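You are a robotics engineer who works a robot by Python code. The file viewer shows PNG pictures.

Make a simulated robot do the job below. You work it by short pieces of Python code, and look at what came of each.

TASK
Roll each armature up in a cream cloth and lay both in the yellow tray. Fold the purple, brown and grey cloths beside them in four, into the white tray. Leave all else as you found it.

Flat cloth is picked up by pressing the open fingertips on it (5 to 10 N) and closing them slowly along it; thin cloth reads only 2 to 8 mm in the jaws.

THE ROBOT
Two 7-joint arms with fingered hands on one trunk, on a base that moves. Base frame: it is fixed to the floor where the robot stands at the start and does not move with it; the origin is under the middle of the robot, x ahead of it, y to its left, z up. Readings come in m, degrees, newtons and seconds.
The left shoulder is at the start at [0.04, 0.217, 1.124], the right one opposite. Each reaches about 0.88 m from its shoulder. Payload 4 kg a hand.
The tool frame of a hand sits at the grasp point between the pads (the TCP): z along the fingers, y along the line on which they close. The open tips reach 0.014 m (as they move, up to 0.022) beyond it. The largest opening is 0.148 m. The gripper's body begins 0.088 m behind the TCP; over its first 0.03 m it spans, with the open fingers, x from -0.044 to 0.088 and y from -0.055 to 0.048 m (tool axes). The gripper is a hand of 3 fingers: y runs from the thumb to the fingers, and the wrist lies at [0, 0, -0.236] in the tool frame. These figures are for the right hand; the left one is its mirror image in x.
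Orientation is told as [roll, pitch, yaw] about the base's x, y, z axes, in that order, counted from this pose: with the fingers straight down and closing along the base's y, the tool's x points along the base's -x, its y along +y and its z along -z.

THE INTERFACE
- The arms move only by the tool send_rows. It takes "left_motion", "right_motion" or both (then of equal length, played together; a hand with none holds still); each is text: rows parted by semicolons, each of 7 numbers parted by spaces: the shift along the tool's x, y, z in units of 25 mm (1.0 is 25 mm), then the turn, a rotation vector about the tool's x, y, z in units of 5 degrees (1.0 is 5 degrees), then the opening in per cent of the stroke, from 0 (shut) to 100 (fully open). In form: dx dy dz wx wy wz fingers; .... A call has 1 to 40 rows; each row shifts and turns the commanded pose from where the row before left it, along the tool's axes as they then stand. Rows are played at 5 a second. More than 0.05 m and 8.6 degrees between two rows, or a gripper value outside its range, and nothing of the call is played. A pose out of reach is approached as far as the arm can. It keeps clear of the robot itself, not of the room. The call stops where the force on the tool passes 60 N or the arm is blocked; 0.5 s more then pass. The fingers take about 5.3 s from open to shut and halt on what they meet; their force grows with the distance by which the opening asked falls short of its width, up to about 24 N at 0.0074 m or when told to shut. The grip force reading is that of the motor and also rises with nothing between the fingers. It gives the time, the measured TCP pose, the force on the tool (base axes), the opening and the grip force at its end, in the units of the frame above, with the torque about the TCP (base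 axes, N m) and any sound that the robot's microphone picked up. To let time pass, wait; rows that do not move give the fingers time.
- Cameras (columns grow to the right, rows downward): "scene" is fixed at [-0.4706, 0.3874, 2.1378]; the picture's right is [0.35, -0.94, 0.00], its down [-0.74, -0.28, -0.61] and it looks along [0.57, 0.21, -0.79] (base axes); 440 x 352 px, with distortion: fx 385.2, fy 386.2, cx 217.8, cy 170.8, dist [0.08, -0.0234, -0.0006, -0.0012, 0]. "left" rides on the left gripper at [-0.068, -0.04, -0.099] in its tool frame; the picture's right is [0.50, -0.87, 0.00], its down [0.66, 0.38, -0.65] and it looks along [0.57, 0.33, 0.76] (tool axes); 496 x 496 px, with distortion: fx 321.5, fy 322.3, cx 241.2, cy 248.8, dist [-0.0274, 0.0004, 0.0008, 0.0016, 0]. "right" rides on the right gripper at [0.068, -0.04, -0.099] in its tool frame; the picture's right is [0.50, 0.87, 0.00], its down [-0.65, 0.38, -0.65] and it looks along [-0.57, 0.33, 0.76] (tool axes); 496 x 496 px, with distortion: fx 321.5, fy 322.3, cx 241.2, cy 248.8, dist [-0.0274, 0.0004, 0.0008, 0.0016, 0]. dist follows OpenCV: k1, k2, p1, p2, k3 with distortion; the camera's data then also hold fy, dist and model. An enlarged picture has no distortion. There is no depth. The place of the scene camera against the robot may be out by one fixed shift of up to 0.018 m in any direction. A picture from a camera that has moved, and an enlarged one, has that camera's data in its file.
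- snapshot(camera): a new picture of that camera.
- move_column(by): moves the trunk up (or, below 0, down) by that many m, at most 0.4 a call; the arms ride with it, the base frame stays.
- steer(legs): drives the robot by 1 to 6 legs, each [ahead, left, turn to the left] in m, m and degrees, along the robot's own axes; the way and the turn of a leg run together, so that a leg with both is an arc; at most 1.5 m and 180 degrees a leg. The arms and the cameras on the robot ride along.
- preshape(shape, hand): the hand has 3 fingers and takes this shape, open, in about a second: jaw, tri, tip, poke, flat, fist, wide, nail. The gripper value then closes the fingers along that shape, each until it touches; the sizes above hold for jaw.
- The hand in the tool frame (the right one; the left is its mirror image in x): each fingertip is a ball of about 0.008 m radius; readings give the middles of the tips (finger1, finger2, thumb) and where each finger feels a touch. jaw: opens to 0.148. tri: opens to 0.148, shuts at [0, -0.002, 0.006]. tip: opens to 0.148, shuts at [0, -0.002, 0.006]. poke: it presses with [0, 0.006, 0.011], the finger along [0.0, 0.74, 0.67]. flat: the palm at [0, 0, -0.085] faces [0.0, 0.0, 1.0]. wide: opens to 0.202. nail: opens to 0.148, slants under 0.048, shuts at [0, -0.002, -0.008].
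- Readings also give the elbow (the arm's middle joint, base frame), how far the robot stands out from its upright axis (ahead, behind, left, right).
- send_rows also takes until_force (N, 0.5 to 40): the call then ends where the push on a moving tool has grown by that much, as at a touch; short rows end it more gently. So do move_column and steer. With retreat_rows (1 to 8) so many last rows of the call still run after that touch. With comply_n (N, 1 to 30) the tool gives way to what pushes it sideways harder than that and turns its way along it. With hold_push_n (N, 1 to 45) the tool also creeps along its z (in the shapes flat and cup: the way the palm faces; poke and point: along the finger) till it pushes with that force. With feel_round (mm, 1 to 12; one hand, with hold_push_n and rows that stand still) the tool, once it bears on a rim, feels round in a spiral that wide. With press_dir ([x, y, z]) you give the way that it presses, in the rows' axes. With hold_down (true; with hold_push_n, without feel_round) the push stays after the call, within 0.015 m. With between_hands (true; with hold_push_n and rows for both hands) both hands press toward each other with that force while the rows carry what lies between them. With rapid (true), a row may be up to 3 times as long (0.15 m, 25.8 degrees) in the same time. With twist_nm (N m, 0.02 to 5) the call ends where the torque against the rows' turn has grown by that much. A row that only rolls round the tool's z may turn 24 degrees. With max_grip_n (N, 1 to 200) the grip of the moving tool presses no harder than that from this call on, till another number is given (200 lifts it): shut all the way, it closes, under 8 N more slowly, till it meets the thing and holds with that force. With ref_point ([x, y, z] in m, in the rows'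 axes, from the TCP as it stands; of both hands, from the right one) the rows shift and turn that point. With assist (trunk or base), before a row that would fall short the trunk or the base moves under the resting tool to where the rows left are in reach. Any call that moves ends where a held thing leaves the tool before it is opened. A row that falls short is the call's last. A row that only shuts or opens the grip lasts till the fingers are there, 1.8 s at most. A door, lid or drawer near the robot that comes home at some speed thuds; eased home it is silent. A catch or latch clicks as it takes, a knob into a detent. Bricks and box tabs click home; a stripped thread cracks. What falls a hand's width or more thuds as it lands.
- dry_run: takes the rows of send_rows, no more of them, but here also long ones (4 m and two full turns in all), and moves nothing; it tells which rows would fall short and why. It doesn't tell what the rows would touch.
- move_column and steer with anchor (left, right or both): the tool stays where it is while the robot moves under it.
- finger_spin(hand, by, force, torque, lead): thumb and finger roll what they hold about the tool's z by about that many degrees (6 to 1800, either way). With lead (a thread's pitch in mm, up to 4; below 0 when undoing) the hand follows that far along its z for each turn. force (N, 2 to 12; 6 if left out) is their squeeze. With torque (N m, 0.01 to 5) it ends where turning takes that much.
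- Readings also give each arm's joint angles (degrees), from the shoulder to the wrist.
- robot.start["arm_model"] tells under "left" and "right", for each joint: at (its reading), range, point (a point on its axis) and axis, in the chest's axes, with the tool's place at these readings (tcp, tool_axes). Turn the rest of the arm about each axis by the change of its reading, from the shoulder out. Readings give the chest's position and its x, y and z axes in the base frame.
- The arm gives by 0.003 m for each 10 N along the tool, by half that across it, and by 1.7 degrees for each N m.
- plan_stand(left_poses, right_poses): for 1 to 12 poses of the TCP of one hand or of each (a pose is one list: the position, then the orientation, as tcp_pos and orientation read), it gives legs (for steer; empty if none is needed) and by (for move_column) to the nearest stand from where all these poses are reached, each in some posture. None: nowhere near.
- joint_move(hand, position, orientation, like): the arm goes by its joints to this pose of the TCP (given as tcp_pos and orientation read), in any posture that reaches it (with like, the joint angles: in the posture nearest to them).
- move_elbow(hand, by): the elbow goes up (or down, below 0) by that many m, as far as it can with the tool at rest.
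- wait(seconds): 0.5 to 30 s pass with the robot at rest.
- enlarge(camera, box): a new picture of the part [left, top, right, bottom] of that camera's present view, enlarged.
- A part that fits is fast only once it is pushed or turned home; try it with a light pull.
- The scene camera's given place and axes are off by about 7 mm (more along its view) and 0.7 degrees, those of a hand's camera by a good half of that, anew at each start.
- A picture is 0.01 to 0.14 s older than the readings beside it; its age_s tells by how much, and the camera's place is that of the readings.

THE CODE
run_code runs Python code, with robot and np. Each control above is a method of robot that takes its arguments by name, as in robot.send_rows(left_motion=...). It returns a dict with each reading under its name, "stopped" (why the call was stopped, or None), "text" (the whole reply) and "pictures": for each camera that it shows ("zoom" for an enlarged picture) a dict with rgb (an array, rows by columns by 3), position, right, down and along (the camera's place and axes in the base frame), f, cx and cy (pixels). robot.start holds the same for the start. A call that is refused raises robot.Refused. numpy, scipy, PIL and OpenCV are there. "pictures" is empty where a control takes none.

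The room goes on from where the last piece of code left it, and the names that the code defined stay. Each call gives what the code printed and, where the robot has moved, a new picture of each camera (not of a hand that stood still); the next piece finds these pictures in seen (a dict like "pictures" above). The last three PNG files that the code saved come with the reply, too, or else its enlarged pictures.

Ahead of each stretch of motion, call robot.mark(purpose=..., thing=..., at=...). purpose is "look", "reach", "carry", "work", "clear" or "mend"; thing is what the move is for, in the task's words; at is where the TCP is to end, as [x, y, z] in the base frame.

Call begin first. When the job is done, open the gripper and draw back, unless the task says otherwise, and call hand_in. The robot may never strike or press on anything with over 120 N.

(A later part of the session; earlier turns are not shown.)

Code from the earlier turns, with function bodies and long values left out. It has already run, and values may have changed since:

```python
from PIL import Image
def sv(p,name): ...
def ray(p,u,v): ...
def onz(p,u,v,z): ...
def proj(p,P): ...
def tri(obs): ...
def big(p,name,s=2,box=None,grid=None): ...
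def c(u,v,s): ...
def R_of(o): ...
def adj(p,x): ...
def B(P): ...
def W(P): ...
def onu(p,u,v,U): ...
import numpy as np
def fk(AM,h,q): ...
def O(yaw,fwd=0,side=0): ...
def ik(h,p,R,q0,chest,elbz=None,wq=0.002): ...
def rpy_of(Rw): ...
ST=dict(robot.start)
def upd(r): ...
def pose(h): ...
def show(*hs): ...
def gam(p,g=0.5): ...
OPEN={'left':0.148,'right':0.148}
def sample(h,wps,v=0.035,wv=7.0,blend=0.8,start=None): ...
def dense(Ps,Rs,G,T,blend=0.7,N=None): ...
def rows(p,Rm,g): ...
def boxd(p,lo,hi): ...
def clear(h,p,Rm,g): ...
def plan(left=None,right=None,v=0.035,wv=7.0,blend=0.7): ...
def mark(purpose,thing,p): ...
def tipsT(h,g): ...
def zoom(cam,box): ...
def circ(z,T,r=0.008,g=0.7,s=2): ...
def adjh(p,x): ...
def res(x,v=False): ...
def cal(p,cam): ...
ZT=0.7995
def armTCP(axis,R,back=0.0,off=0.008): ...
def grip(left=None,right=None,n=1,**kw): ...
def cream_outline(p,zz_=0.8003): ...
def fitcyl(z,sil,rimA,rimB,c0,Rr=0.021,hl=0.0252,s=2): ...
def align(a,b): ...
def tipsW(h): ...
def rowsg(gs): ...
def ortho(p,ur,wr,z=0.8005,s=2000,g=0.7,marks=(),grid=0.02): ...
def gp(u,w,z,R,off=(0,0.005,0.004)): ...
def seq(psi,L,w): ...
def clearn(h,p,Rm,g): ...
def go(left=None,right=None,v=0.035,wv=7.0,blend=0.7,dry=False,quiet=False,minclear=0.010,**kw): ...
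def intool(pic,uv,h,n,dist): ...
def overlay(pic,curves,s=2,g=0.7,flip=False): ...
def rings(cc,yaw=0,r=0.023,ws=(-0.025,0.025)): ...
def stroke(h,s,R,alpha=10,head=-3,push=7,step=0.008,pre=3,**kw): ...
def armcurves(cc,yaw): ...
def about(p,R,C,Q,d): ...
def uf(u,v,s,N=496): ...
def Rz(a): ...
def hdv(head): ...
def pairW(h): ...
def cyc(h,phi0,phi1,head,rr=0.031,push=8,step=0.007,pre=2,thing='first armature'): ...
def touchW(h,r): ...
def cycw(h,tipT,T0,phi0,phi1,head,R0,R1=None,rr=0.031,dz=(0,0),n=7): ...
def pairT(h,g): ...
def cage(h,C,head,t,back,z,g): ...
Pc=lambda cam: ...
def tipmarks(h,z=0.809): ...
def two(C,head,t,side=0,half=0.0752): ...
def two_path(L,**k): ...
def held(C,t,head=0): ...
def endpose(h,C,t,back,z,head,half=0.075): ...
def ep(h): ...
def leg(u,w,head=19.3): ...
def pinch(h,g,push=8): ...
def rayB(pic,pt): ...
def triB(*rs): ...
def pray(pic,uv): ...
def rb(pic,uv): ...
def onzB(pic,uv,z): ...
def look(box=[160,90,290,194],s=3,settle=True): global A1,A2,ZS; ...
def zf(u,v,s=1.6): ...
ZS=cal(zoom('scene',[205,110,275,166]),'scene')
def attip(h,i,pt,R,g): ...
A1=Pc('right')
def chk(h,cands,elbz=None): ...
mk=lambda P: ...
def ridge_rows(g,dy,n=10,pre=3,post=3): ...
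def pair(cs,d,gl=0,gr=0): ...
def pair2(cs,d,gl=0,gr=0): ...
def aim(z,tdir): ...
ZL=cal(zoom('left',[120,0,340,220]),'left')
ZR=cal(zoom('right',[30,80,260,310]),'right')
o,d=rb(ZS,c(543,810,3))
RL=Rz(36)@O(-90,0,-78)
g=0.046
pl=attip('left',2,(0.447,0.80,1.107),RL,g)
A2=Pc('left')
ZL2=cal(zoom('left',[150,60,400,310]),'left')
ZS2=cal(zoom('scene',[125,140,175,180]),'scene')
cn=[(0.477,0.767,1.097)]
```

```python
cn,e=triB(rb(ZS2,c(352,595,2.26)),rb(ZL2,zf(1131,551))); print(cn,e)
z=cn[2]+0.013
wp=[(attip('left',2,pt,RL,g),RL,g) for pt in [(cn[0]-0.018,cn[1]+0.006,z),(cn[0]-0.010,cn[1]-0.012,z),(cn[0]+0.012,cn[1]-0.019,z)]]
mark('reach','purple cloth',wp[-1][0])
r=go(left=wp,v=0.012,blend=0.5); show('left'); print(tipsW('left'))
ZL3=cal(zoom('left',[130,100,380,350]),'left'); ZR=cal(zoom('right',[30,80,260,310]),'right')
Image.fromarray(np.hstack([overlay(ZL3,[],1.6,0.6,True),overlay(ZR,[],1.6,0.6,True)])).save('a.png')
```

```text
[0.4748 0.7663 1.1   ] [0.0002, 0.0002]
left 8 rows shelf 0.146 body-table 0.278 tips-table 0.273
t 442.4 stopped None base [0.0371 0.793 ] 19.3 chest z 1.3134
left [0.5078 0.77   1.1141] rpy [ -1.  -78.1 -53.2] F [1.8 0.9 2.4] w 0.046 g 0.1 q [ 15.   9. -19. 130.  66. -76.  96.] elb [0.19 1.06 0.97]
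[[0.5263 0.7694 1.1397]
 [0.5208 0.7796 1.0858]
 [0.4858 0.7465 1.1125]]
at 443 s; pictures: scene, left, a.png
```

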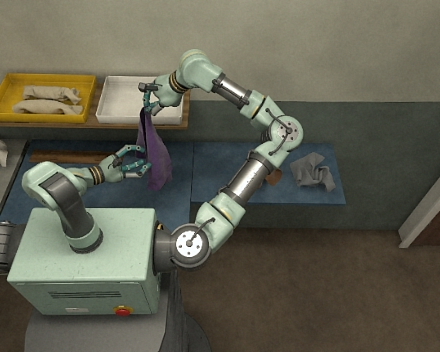

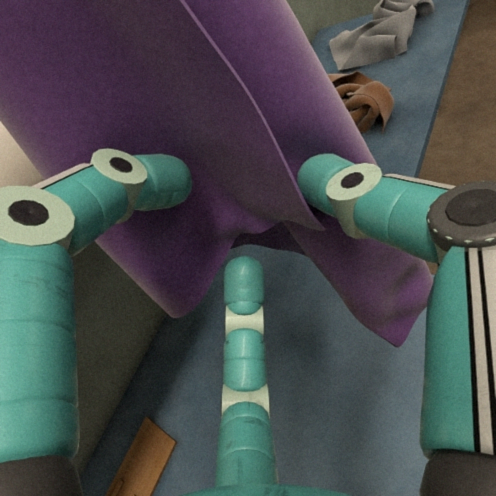

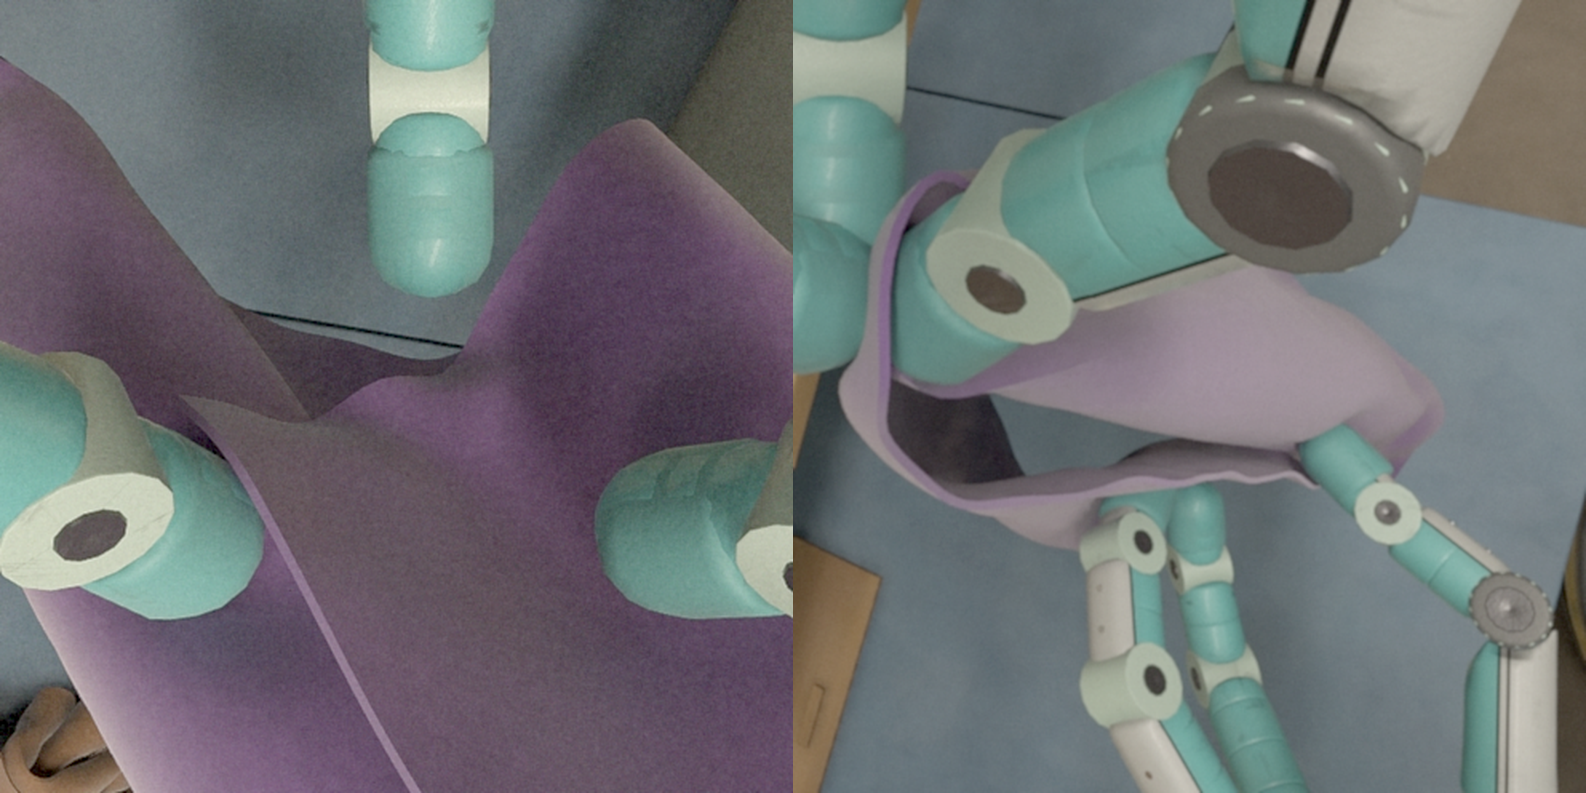

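```python
p,R=pose('left'); dv=R.T@np.array([0.005,-0.011,0.002])
mark('work','purple cloth',p+R@dv)
rw=';'.join(['%.4f %.4f %.4f 0 0 0 0'%tuple(dv/0.025/6)]*6+['0 0 0 0 0 0 0']*4)
r=upd(robot.send_rows(left_motion=rw)); OPEN['left']=0
show('left'); print(ST['left_fingertips'])
ZL3=cal(zoom('left',[150,130,350,330]),'left'); ZR=cal(zoom('right',[30,80,260,310]),'right')
Image.fromarray(np.hstack([overlay(ZL3,[],1.6,0.6,True),overlay(ZR,[],1.6,0.6,True)])).save('a.png')
```

```text
t 445.8 stopped None base [0.0371 0.793 ] 19.3 chest z 1.3134
left [0.5131 0.759  1.1159] rpy [ -1.  -78.1 -53.1] F [1.7 1.2 2.8] w 0.0 g 23.9 q [ 16.   8. -20. 129.  64. -76.  96.] elb [0.2  1.05 0.97]
[[-0.0069, 0.0051, 0.0071], [0.0067, 0.0055, 0.0082], [0.0004, -0.0066, 0.0068]]
at 446 s; pictures: scene, left, a.png
```

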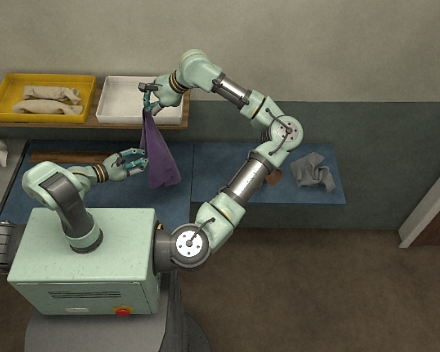

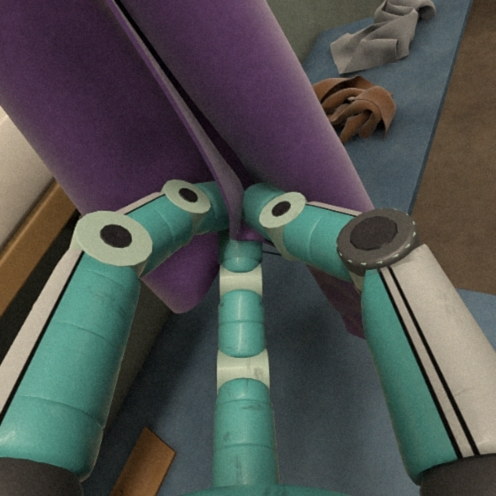

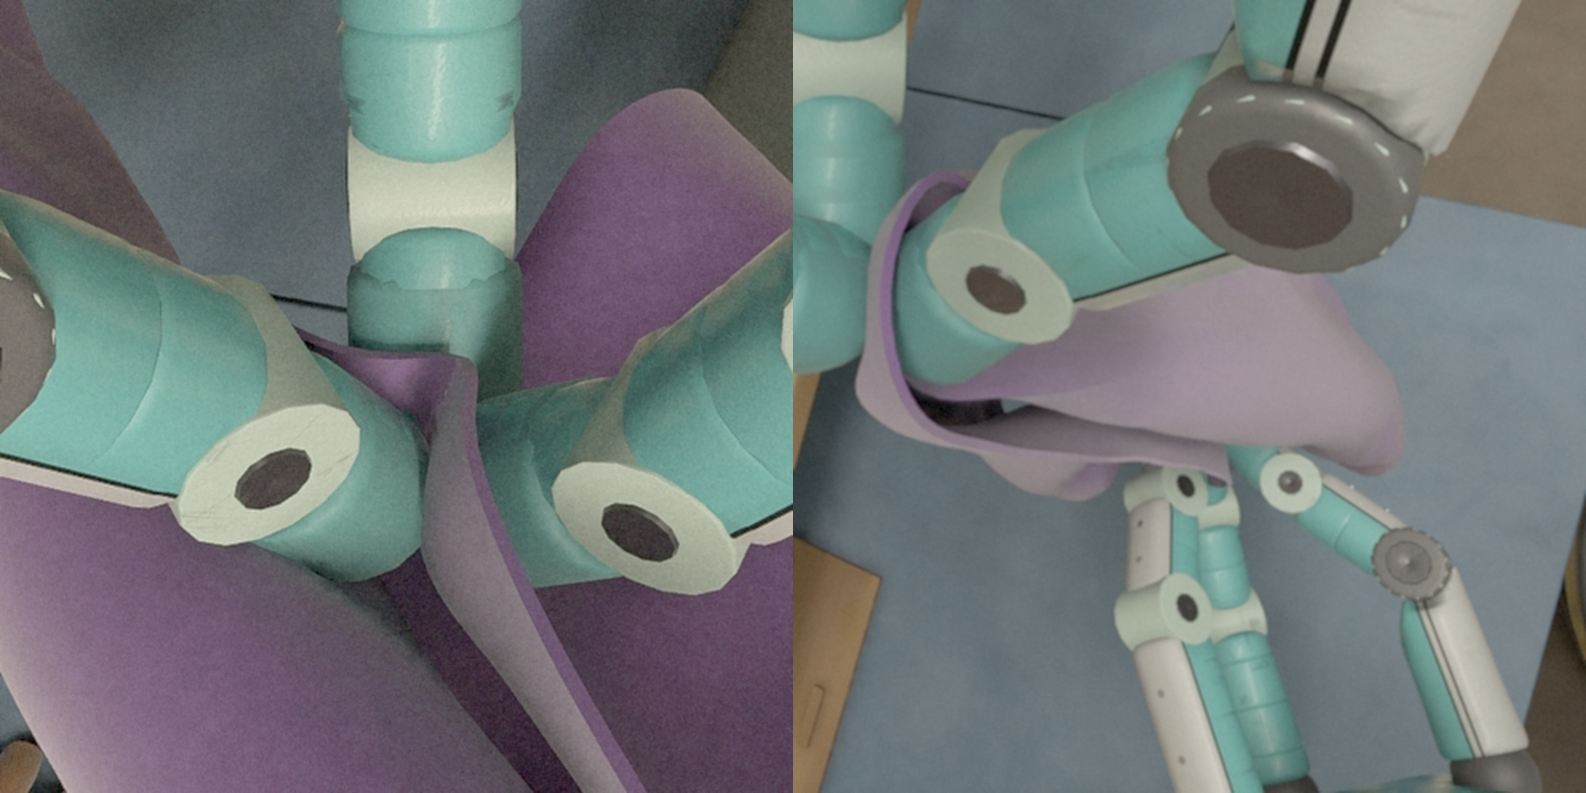

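```python
wl,wr=0.919,0.681
Lw=[((0.47,0.85,1.14),Rz(15)@O(-90,0,-58),0),((0.36,wl,1.19),O(-90,0,-32),0)]
Rw=[((0.48,0.70,1.29),O(-90,8,38),0),((0.36,wr,1.19),O(-90,0,35),0)]
D=go(left=Lw,right=Rw,dry=True,v=0.025); print(np.linalg.norm(D['left'][0]-D['right'][0],axis=1).round(3))
chk('left',[x[:2] for x in Lw]); chk('right',[x[:2] for x in Rw])
```

```text
left 13 rows shelf 0.141 body-table 0.285 tips-table 0.300
right 13 rows shelf 0.211 body-table 0.430 tips-table 0.374
every row is in reach
left fingertips at the last pose, as now bent (base frame): [[0.044, 0.979, 1.188], [0.04, 0.989, 1.18], [0.03, 0.981, 1.184]]
right fingertips at the last pose, as now bent (base frame): [[0.115, 0.771, 1.187], [0.121, 0.766, 1.181], [0.105, 0.764, 1.185]]
[0.228 0.225 0.218 0.211 0.208 0.209 0.208 0.206 0.206 0.21  0.217 0.226
 0.235 0.238]
left [0.47 0.85 1.14] q [ 37.  36. -25. 127. 108. -90. 103.] err 0.000 elb [0.28 1.21 1.09]
left [0.36  0.919 1.19 ] q [  68.   51.  -42.  138.  141. -107.  120.] err 0.000 elb [0.31 1.28 1.24]
right [0.48 0.7  1.29] q [103.  49. -76. 115. 137. -82.  96.] err 0.000 elb [0.33 0.32 1.38]
right [0.36  0.681 1.19 ] q [ 95.  58. -79. 139. 129. -75. 102.] err 0.000 elb [0.29 0.28 1.34]
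at 447 s; pictures: scene
```

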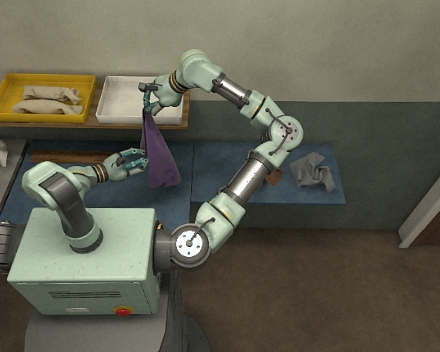

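```python
mark('work','purple cloth',Lw[-1][0])
r=go(left=Lw,right=Rw,v=0.025); show(); print(ST['left_fingertips'],ST['right_fingertips']); print([k for k in r if 'reach' in k])
```

```text
left 13 rows shelf 0.141 body-table 0.285 tips-table 0.300
right 13 rows shelf 0.211 body-table 0.430 tips-table 0.374
t 450.7 stopped None base [0.0371 0.793 ] 19.3 chest z 1.3131
left [0.3593 0.9193 1.19  ] rpy [  0. -32. -90.] F [ 0.  -0.2  1.8] w 0.0 g 24.3 q [  69.   50.  -42.  139.  141. -107.  122.] elb [0.31 1.28 1.24]
right [0.3601 0.6812 1.1906] rpy [ -0.2  34.9 -90. ] F [-0.5 -0.3  0.2] w 0.0 g 23.7 q [ 96.  59. -79. 140. 130. -75. 102.] elb [0.29 0.28 1.34]
[[-0.0069, 0.0051, 0.0071], [0.0049, 0.0063, 0.0081], [0.0004, -0.0066, 0.0068]] [[0.0042, 0.003, 0.0075], [-0.0037, 0.0067, 0.0083], [0.0002, -0.0084, 0.0069]]
[]
at 451 s; pictures: scene, right, left
```

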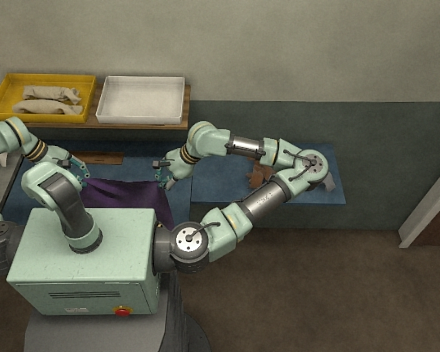

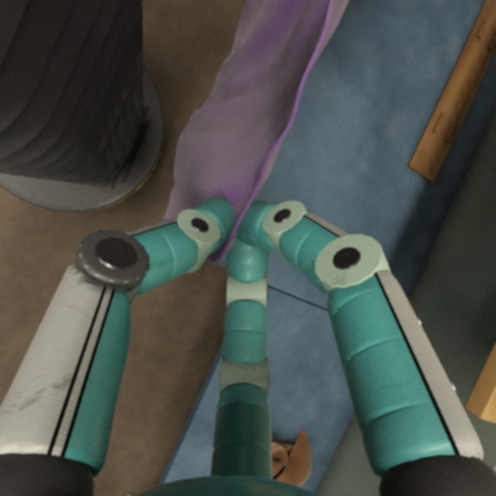

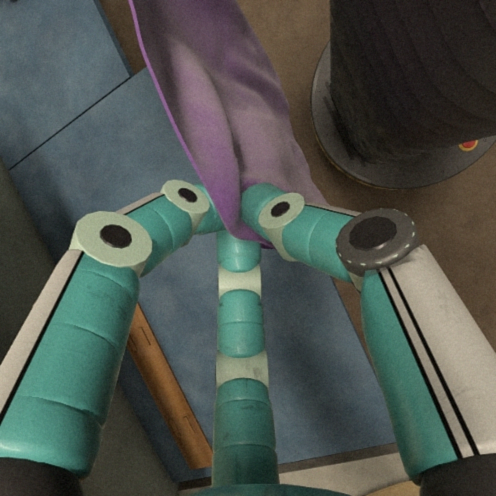

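```python
look([70,130,200,234])
```

```text
at 453 s; pictures: a.png, z.png
```

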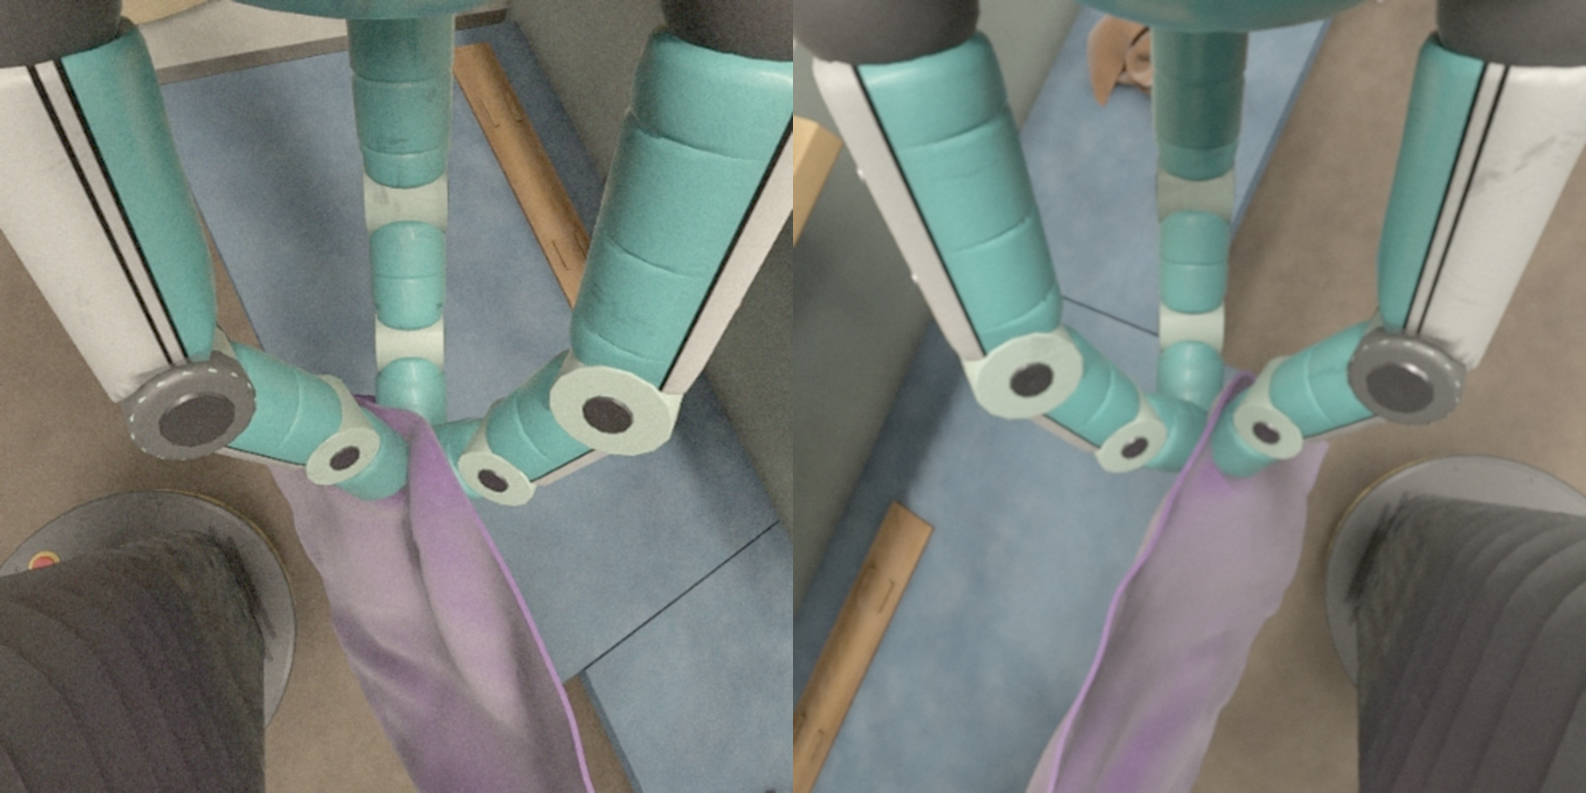

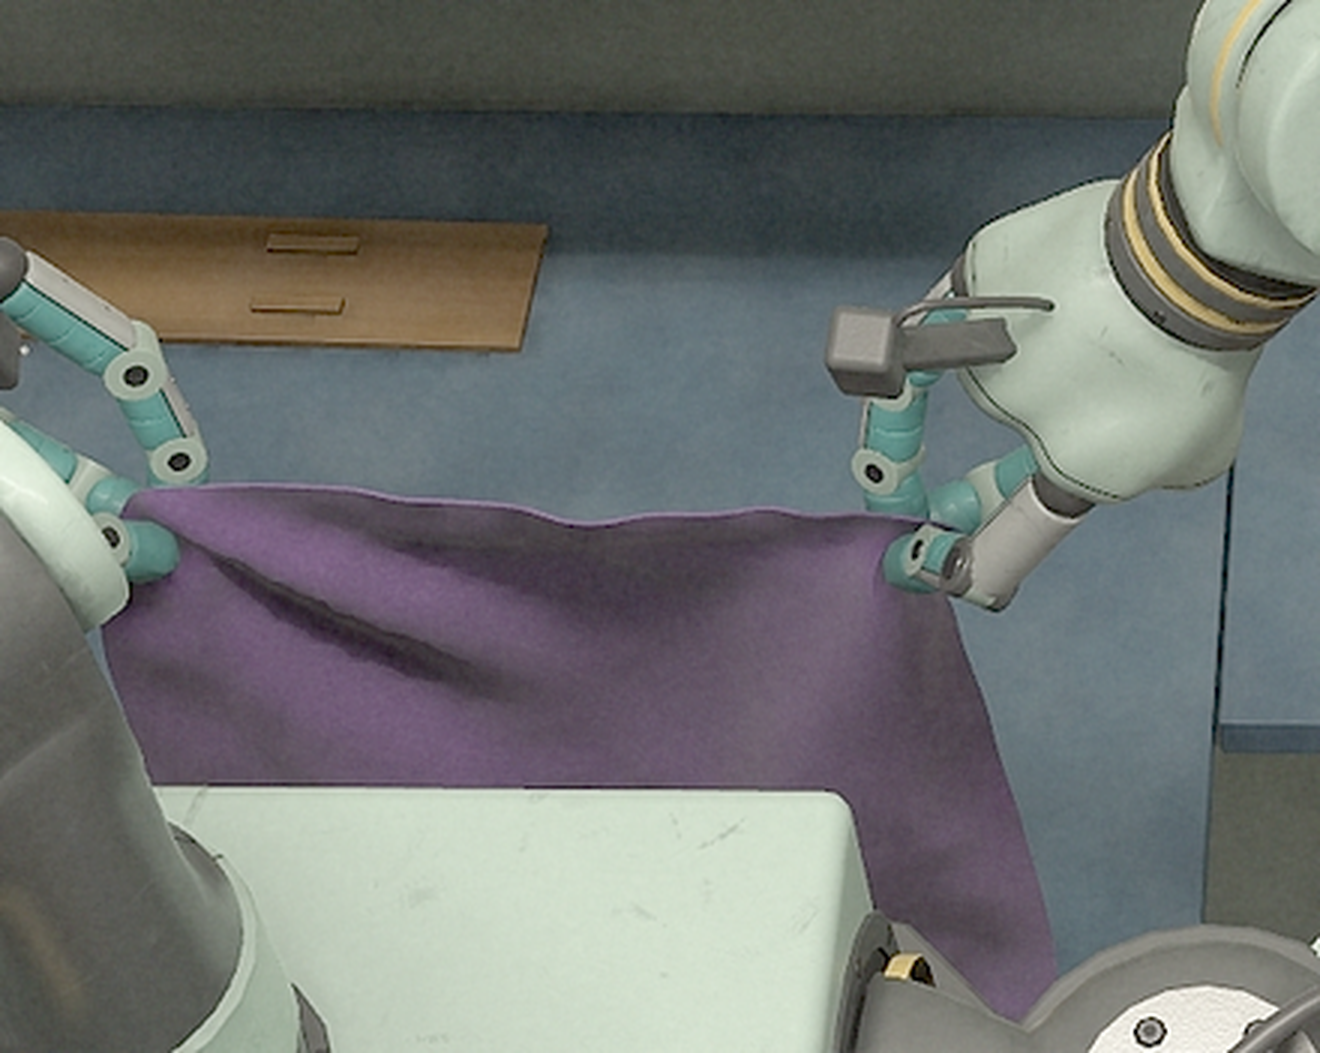

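```python
mark('work','purple cloth',(0.72,0.92,ZT+0.085))
r=upd(robot.move_column(by=-0.16))
wl,wr=0.922,0.679
P2=[(0.41,0.17,10),(0.54,0.125,25),(0.72,0.085,37)]
Lw=[((u,wl,ZT+H),O(-90,f,-30),0) for u,H,f in P2]; Rw=[((u,wr,ZT+H),O(-90,f,32),0) for u,H,f in P2]
D=go(left=Lw,right=Rw,dry=True,v=0.022)
r=go(left=Lw,right=Rw,v=0.022); show(); print([k for k in r if 'reach' in k])
look([90,140,220,244],settle=False)
Image.fromarray(ortho(ZS,(0.36,0.80),(0.60,1.0),z=0.802,s=2400,g=0.6)).save('z.png')
```

```text
left 21 rows shelf 0.046 body-table 0.110 tips-table 0.069
right 21 rows shelf 0.056 body-table 0.108 tips-table 0.069
every row is in reach
left fingertips at the last pose, as now bent (base frame): [[0.385, 1.105, 0.886], [0.383, 1.116, 0.88], [0.375, 1.105, 0.876]]
right fingertips at the last pose, as now bent (base frame): [[0.46, 0.887, 0.883], [0.466, 0.88, 0.879], [0.451, 0.883, 0.874]]
left 21 rows shelf 0.046 body-table 0.110 tips-table 0.069
right 21 rows shelf 0.056 body-table 0.108 tips-table 0.069
t 459.9 stopped None base [0.0371 0.793 ] 19.3 chest z 1.1523
left [0.7204 0.923  0.8844] rpy [ 37.  -29.8 -90. ] F [1.9 1.  2.1] w 0.0 g 24.0 q [ 46.  20. -28.  88.  68. -88.  65.] elb [0.34 1.12 0.93]
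right [0.7202 0.6775 0.8824] rpy [ 37.   31.8 -90. ] F [-0.8 -0.4 -1.1] w 0.0 g 23.9 q [ 71.  37. -79.  88.  72. -51.  82.] elb [0.37 0.38 1.06]
[]
at 460 s; pictures: scene, right, left, a.png, z.png
```

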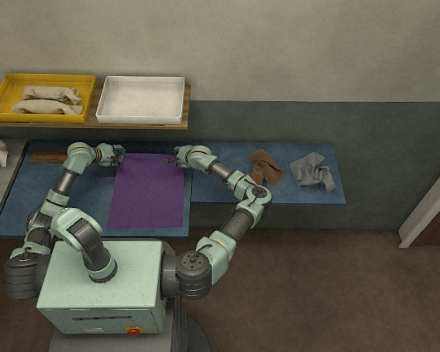

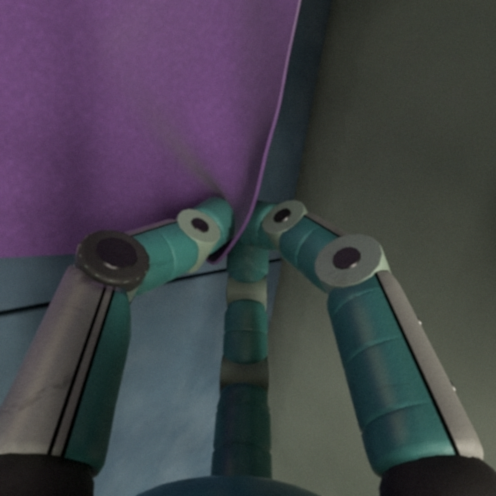

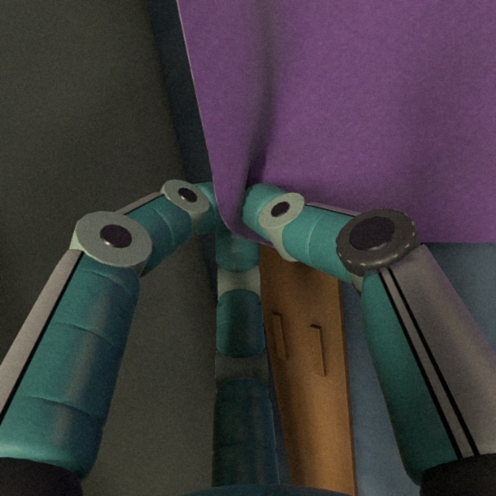

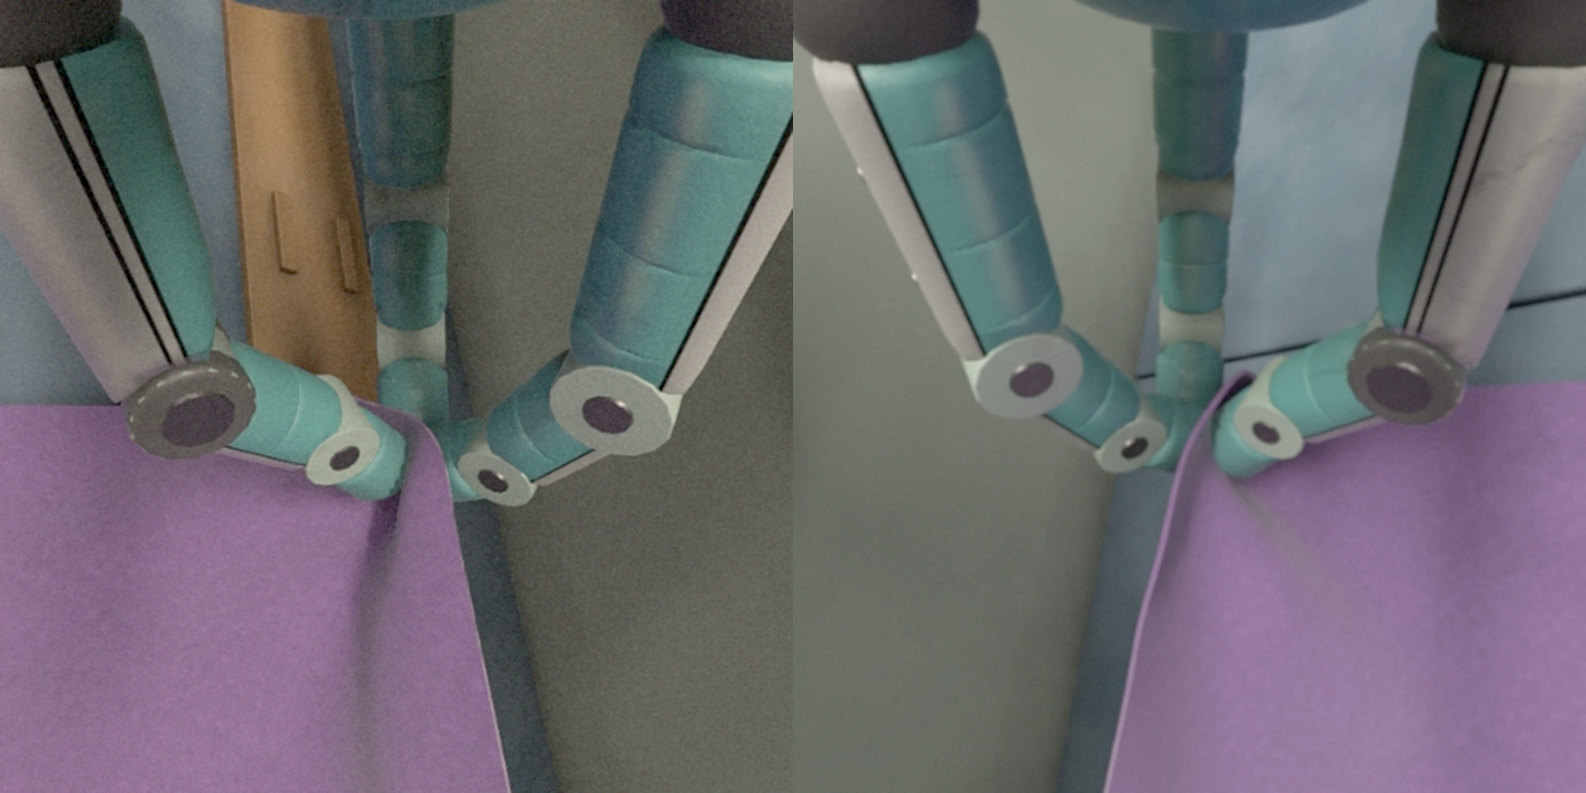

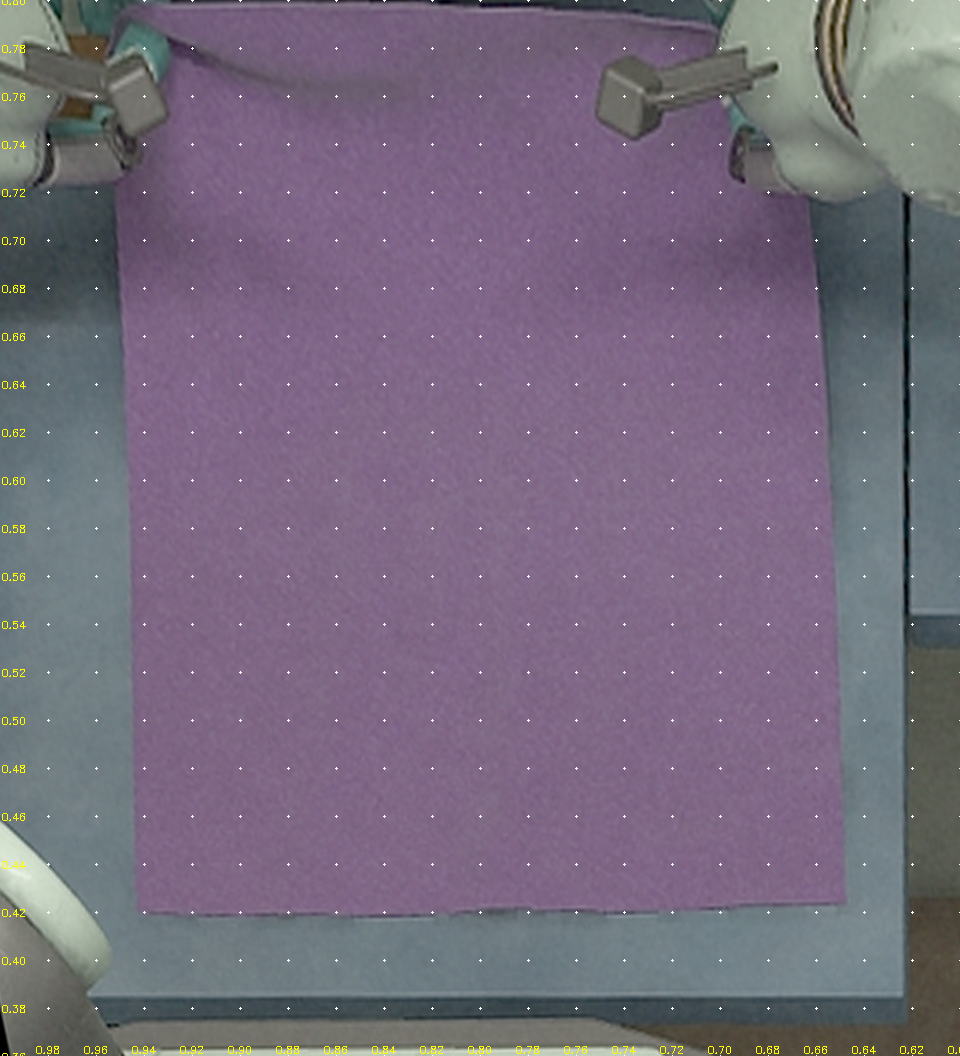

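```python
P3=[(0.665,0.12,35),(0.58,0.13,36),(0.50,0.085,40),(0.458,0.036,42)]
wl,wr=0.918,0.675
Lw=[((u,wl,ZT+H),O(-90,f,-30),0) for u,H,f in P3]; Rw=[((u,wr,ZT+H),O(-90,f,32),0) for u,H,f in P3]
D=go(left=Lw,right=Rw,dry=True,v=0.02)
chk('left',[x[:2] for x in Lw]); chk('right',[x[:2] for x in Rw])
```

```text
left 18 rows shelf 0.046 body-table 0.055 tips-table 0.020
right 18 rows shelf 0.058 body-table 0.053 tips-table 0.020
every row is in reach
left fingertips at the last pose, as now bent (base frame): [[0.139, 1.014, 0.837], [0.137, 1.024, 0.831], [0.13, 1.013, 0.826]]
right fingertips at the last pose, as now bent (base frame): [[0.213, 0.798, 0.836], [0.219, 0.791, 0.833], [0.205, 0.795, 0.827]]
left [0.665 0.918 0.92 ] q [ 46.  25. -30. 101.  76. -98.  79.] err 0.000 elb [0.34 1.15 0.94]
left [0.58  0.918 0.93 ] q [  40.   32.  -31.  122.   79. -105.   95.] err 0.000 elb [0.3  1.19 0.93]
left [0.5   0.918 0.884] q [  24.   34.  -30.  139.   65. -104.   99.] err 0.000 elb [0.22 1.2  0.88]
left [0.458 0.918 0.836] q [ 10.  34. -31. 142.  49. -93.  93.] err 0.000 elb [0.15 1.2  0.85]
right [0.665 0.675 0.92 ] q [ 74.  42. -79. 102.  74. -58.  91.] err 0.000 elb [0.36 0.35 1.08]
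right [0.58  0.675 0.93 ] q [ 72.  49. -78. 123.  67. -68. 109.] err 0.000 elb [0.33 0.32 1.08]
right [0.5   0.675 0.884] q [ 58.  52. -78. 139.  47. -78. 125.] err 0.000 elb [0.29 0.31 1.02]
right [0.458 0.675 0.836] q [ 46.  52. -81. 142.  31. -80. 129.] err 0.000 elb [0.26 0.31 0.98]
at 460 s; pictures: scene
```

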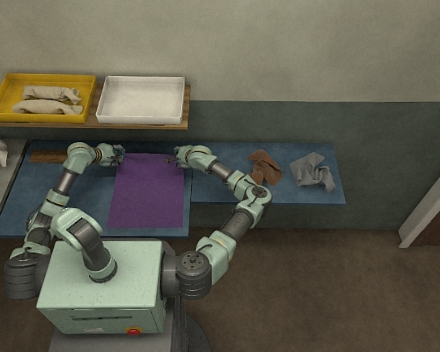

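```python
mark('work','purple cloth',Lw[-1][0])
r=go(left=Lw,right=Rw,v=0.02); show(); print([k for k in r if 'reach' in k])
look([90,150,220,254],settle=False)
Image.fromarray(ortho(ZS,(0.36,0.70),(0.62,1.02),z=0.804,s=2600,g=0.6)).save('z.png')
```

```text
left 18 rows shelf 0.046 body-table 0.055 tips-table 0.020
right 18 rows shelf 0.058 body-table 0.053 tips-table 0.020
t 465.2 stopped None base [0.0371 0.793 ] 19.3 chest z 1.1536
left [0.4579 0.9175 0.8351] rpy [ 42.2 -29.8 -90.1] F [3.  1.3 2.4] w 0.0 g 24.4 q [  9.  33. -30. 142.  48. -95.  92.] elb [0.15 1.2  0.85]
right [0.4582 0.6767 0.8367] rpy [ 41.7  32.3 -90.2] F [-0.2 -0.8 -1.8] w 0.0 g 23.7 q [ 47.  52. -83. 142.  30. -80. 131.] elb [0.26 0.31 0.99]
[]
at 465 s; pictures: scene, right, left, a.png, z.png
```

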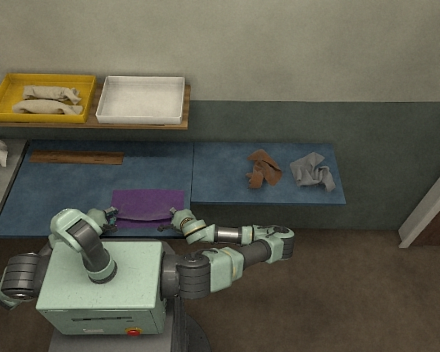

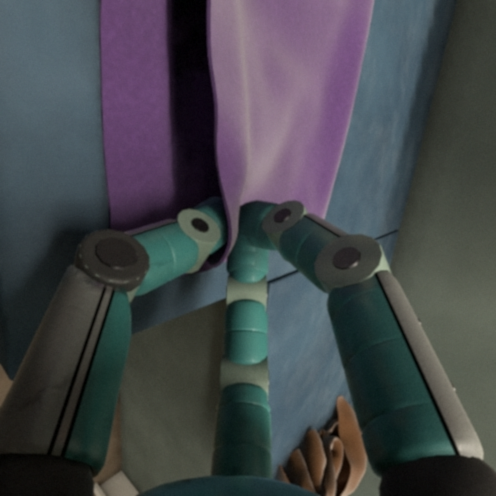

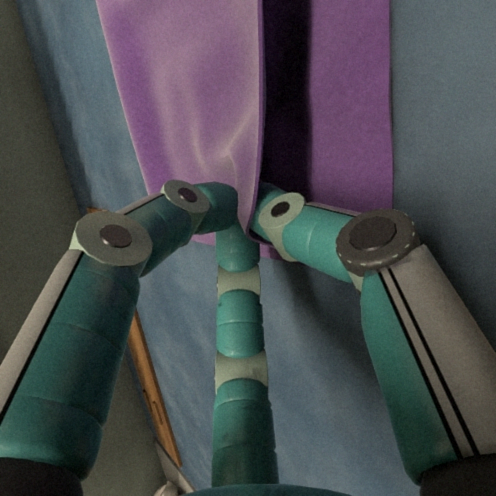

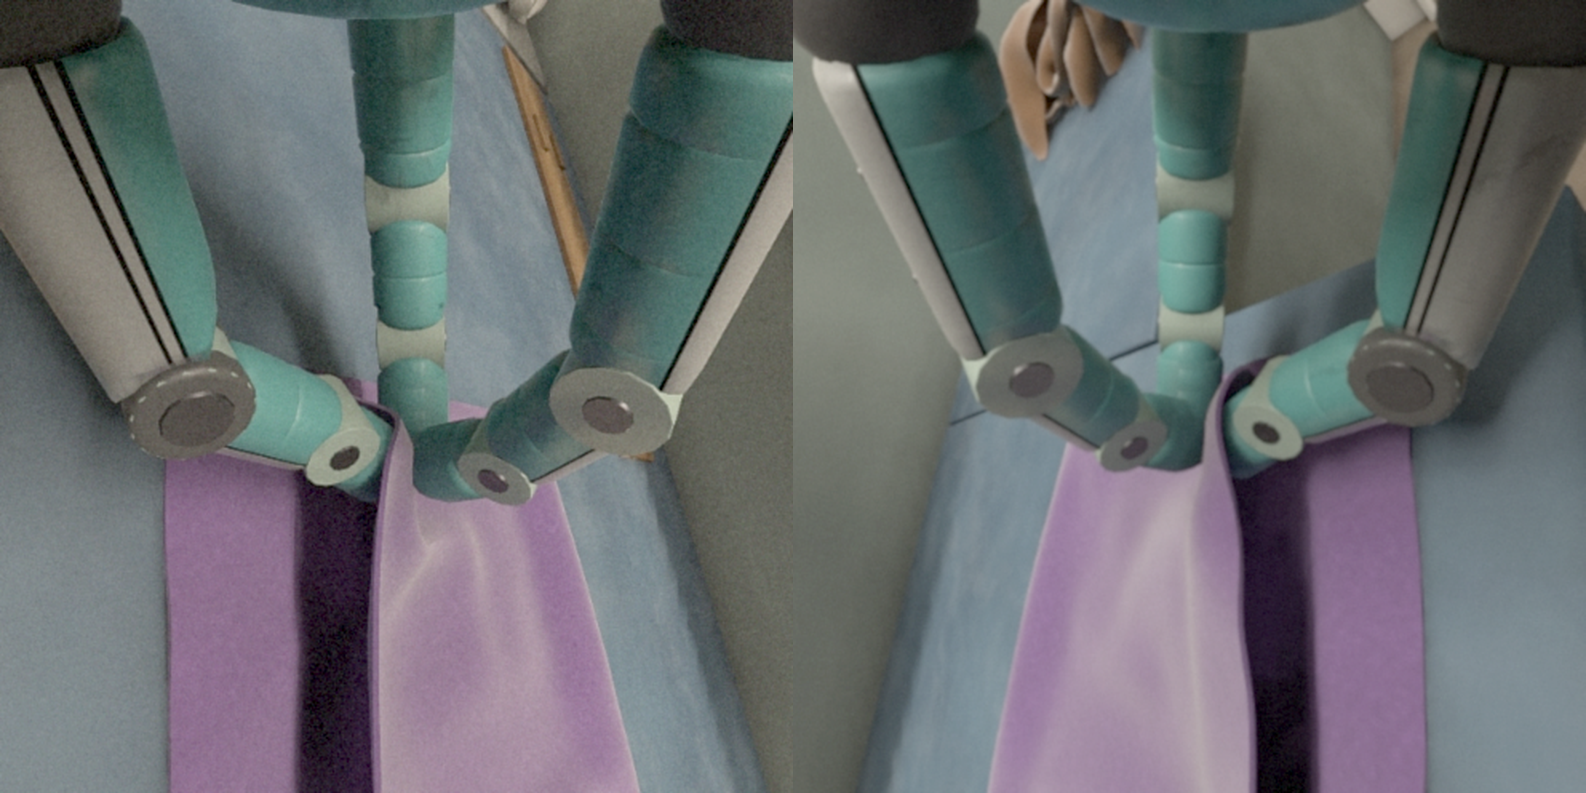

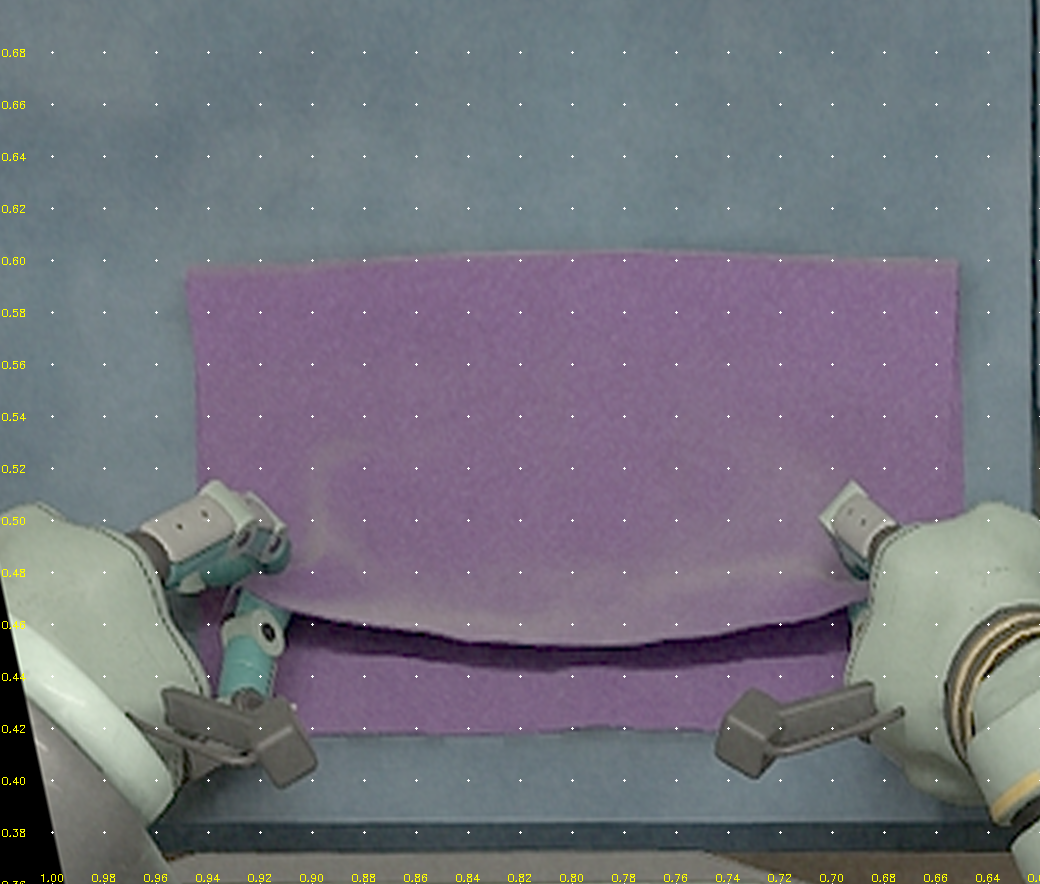

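```python
RL=O(-90,42,-30); RR=O(-90,42,32)
Lw=[((0.453,0.919,ZT+0.032),RL,0.0,1),((0.452,0.922,ZT+0.032),RL,0.028,4),((0.452,0.962,ZT+0.034),RL,0.032,3),((0.44,0.975,ZT+0.085),O(-90,22,-18),0.06,3)]
Rw=[((0.453,0.675,ZT+0.032),RR,0.0,1),((0.452,0.672,ZT+0.032),RR,0.028,4),((0.452,0.632,ZT+0.034),RR,0.032,3),((0.47,0.62,ZT+0.085),O(-70,28,24),0.06,3)]
mark('clear','purple cloth',Lw[-1][0])
r=go(left=Lw,right=Rw,v=0.02,blend=0.5); show(); print([k for k in r if 'reach' in k])
look([90,150,220,254],settle=False)
Image.fromarray(ortho(ZS,(0.36,0.70),(0.62,1.02),z=0.804,s=2600,g=0.6)).save('z.png')
```

```text
left 13 rows shelf 0.228 body-table 0.051 tips-table 0.008
right 13 rows shelf 0.219 body-table 0.049 tips-table 0.008
Traceback (most recent call last):
  File "code189", line 5, in <module>
    r=go(left=Lw,right=Rw,v=0.02,blend=0.5); show(); print([k for k in r if 'reach' in k])
  File "code40", line 17, in go
    r=upd(robot.send_rows(**{h+'_motion':';'.join(x[i:i+40]) for h,x in RW.items()},**kw))
          ~~~~~~~~~~~~~~~^^^^^^^^^^^^^^^^^^^^^^^^^^^^^^^^^^^^^^^^^^^^^^^^^^^^^^^^^^^^^^^^
Refused: row 11 steps farther than a row can; nothing moved
at 465 s; pictures: scene
```

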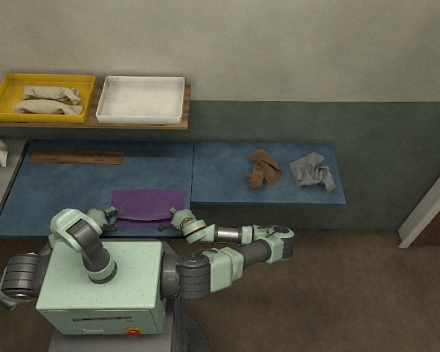

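```python
Lw[-1]=Lw[-1][:3]+(5,); Rw[-1]=Rw[-1][:3]+(5,)
r=go(left=Lw,right=Rw,v=0.02,blend=0.5); show(); print([k for k in r if 'reach' in k])
look([90,150,220,254],settle=False)
Image.fromarray(ortho(ZS,(0.36,0.70),(0.62,1.02),z=0.804,s=2600,g=0.6)).save('z.png')
```

```text
left 15 rows shelf 0.228 body-table 0.051 tips-table 0.008
right 15 rows shelf 0.219 body-table 0.049 tips-table 0.008
t 469.1 stopped None base [0.0371 0.793 ] 19.3 chest z 1.153
left [0.44   0.9758 0.8842] rpy [ 22.1 -18.1 -89.9] F [1.1 0.2 1.3] w 0.0581 g 0.2 q [  38.   49.  -39.  142.   97. -116.  111.] elb [0.25 1.27 0.97]
right [0.4691 0.6201 0.8843] rpy [ 34.1  13.6 -72. ] F [-0.7 -0.6 -1.7] w 0.0589 g 0.0 q [ 74.  62. -90. 140.  68. -72.  92.] elb [0.27 0.27 1.1 ]
[]
at 469 s; pictures: scene, right, left, a.png, z.png
```

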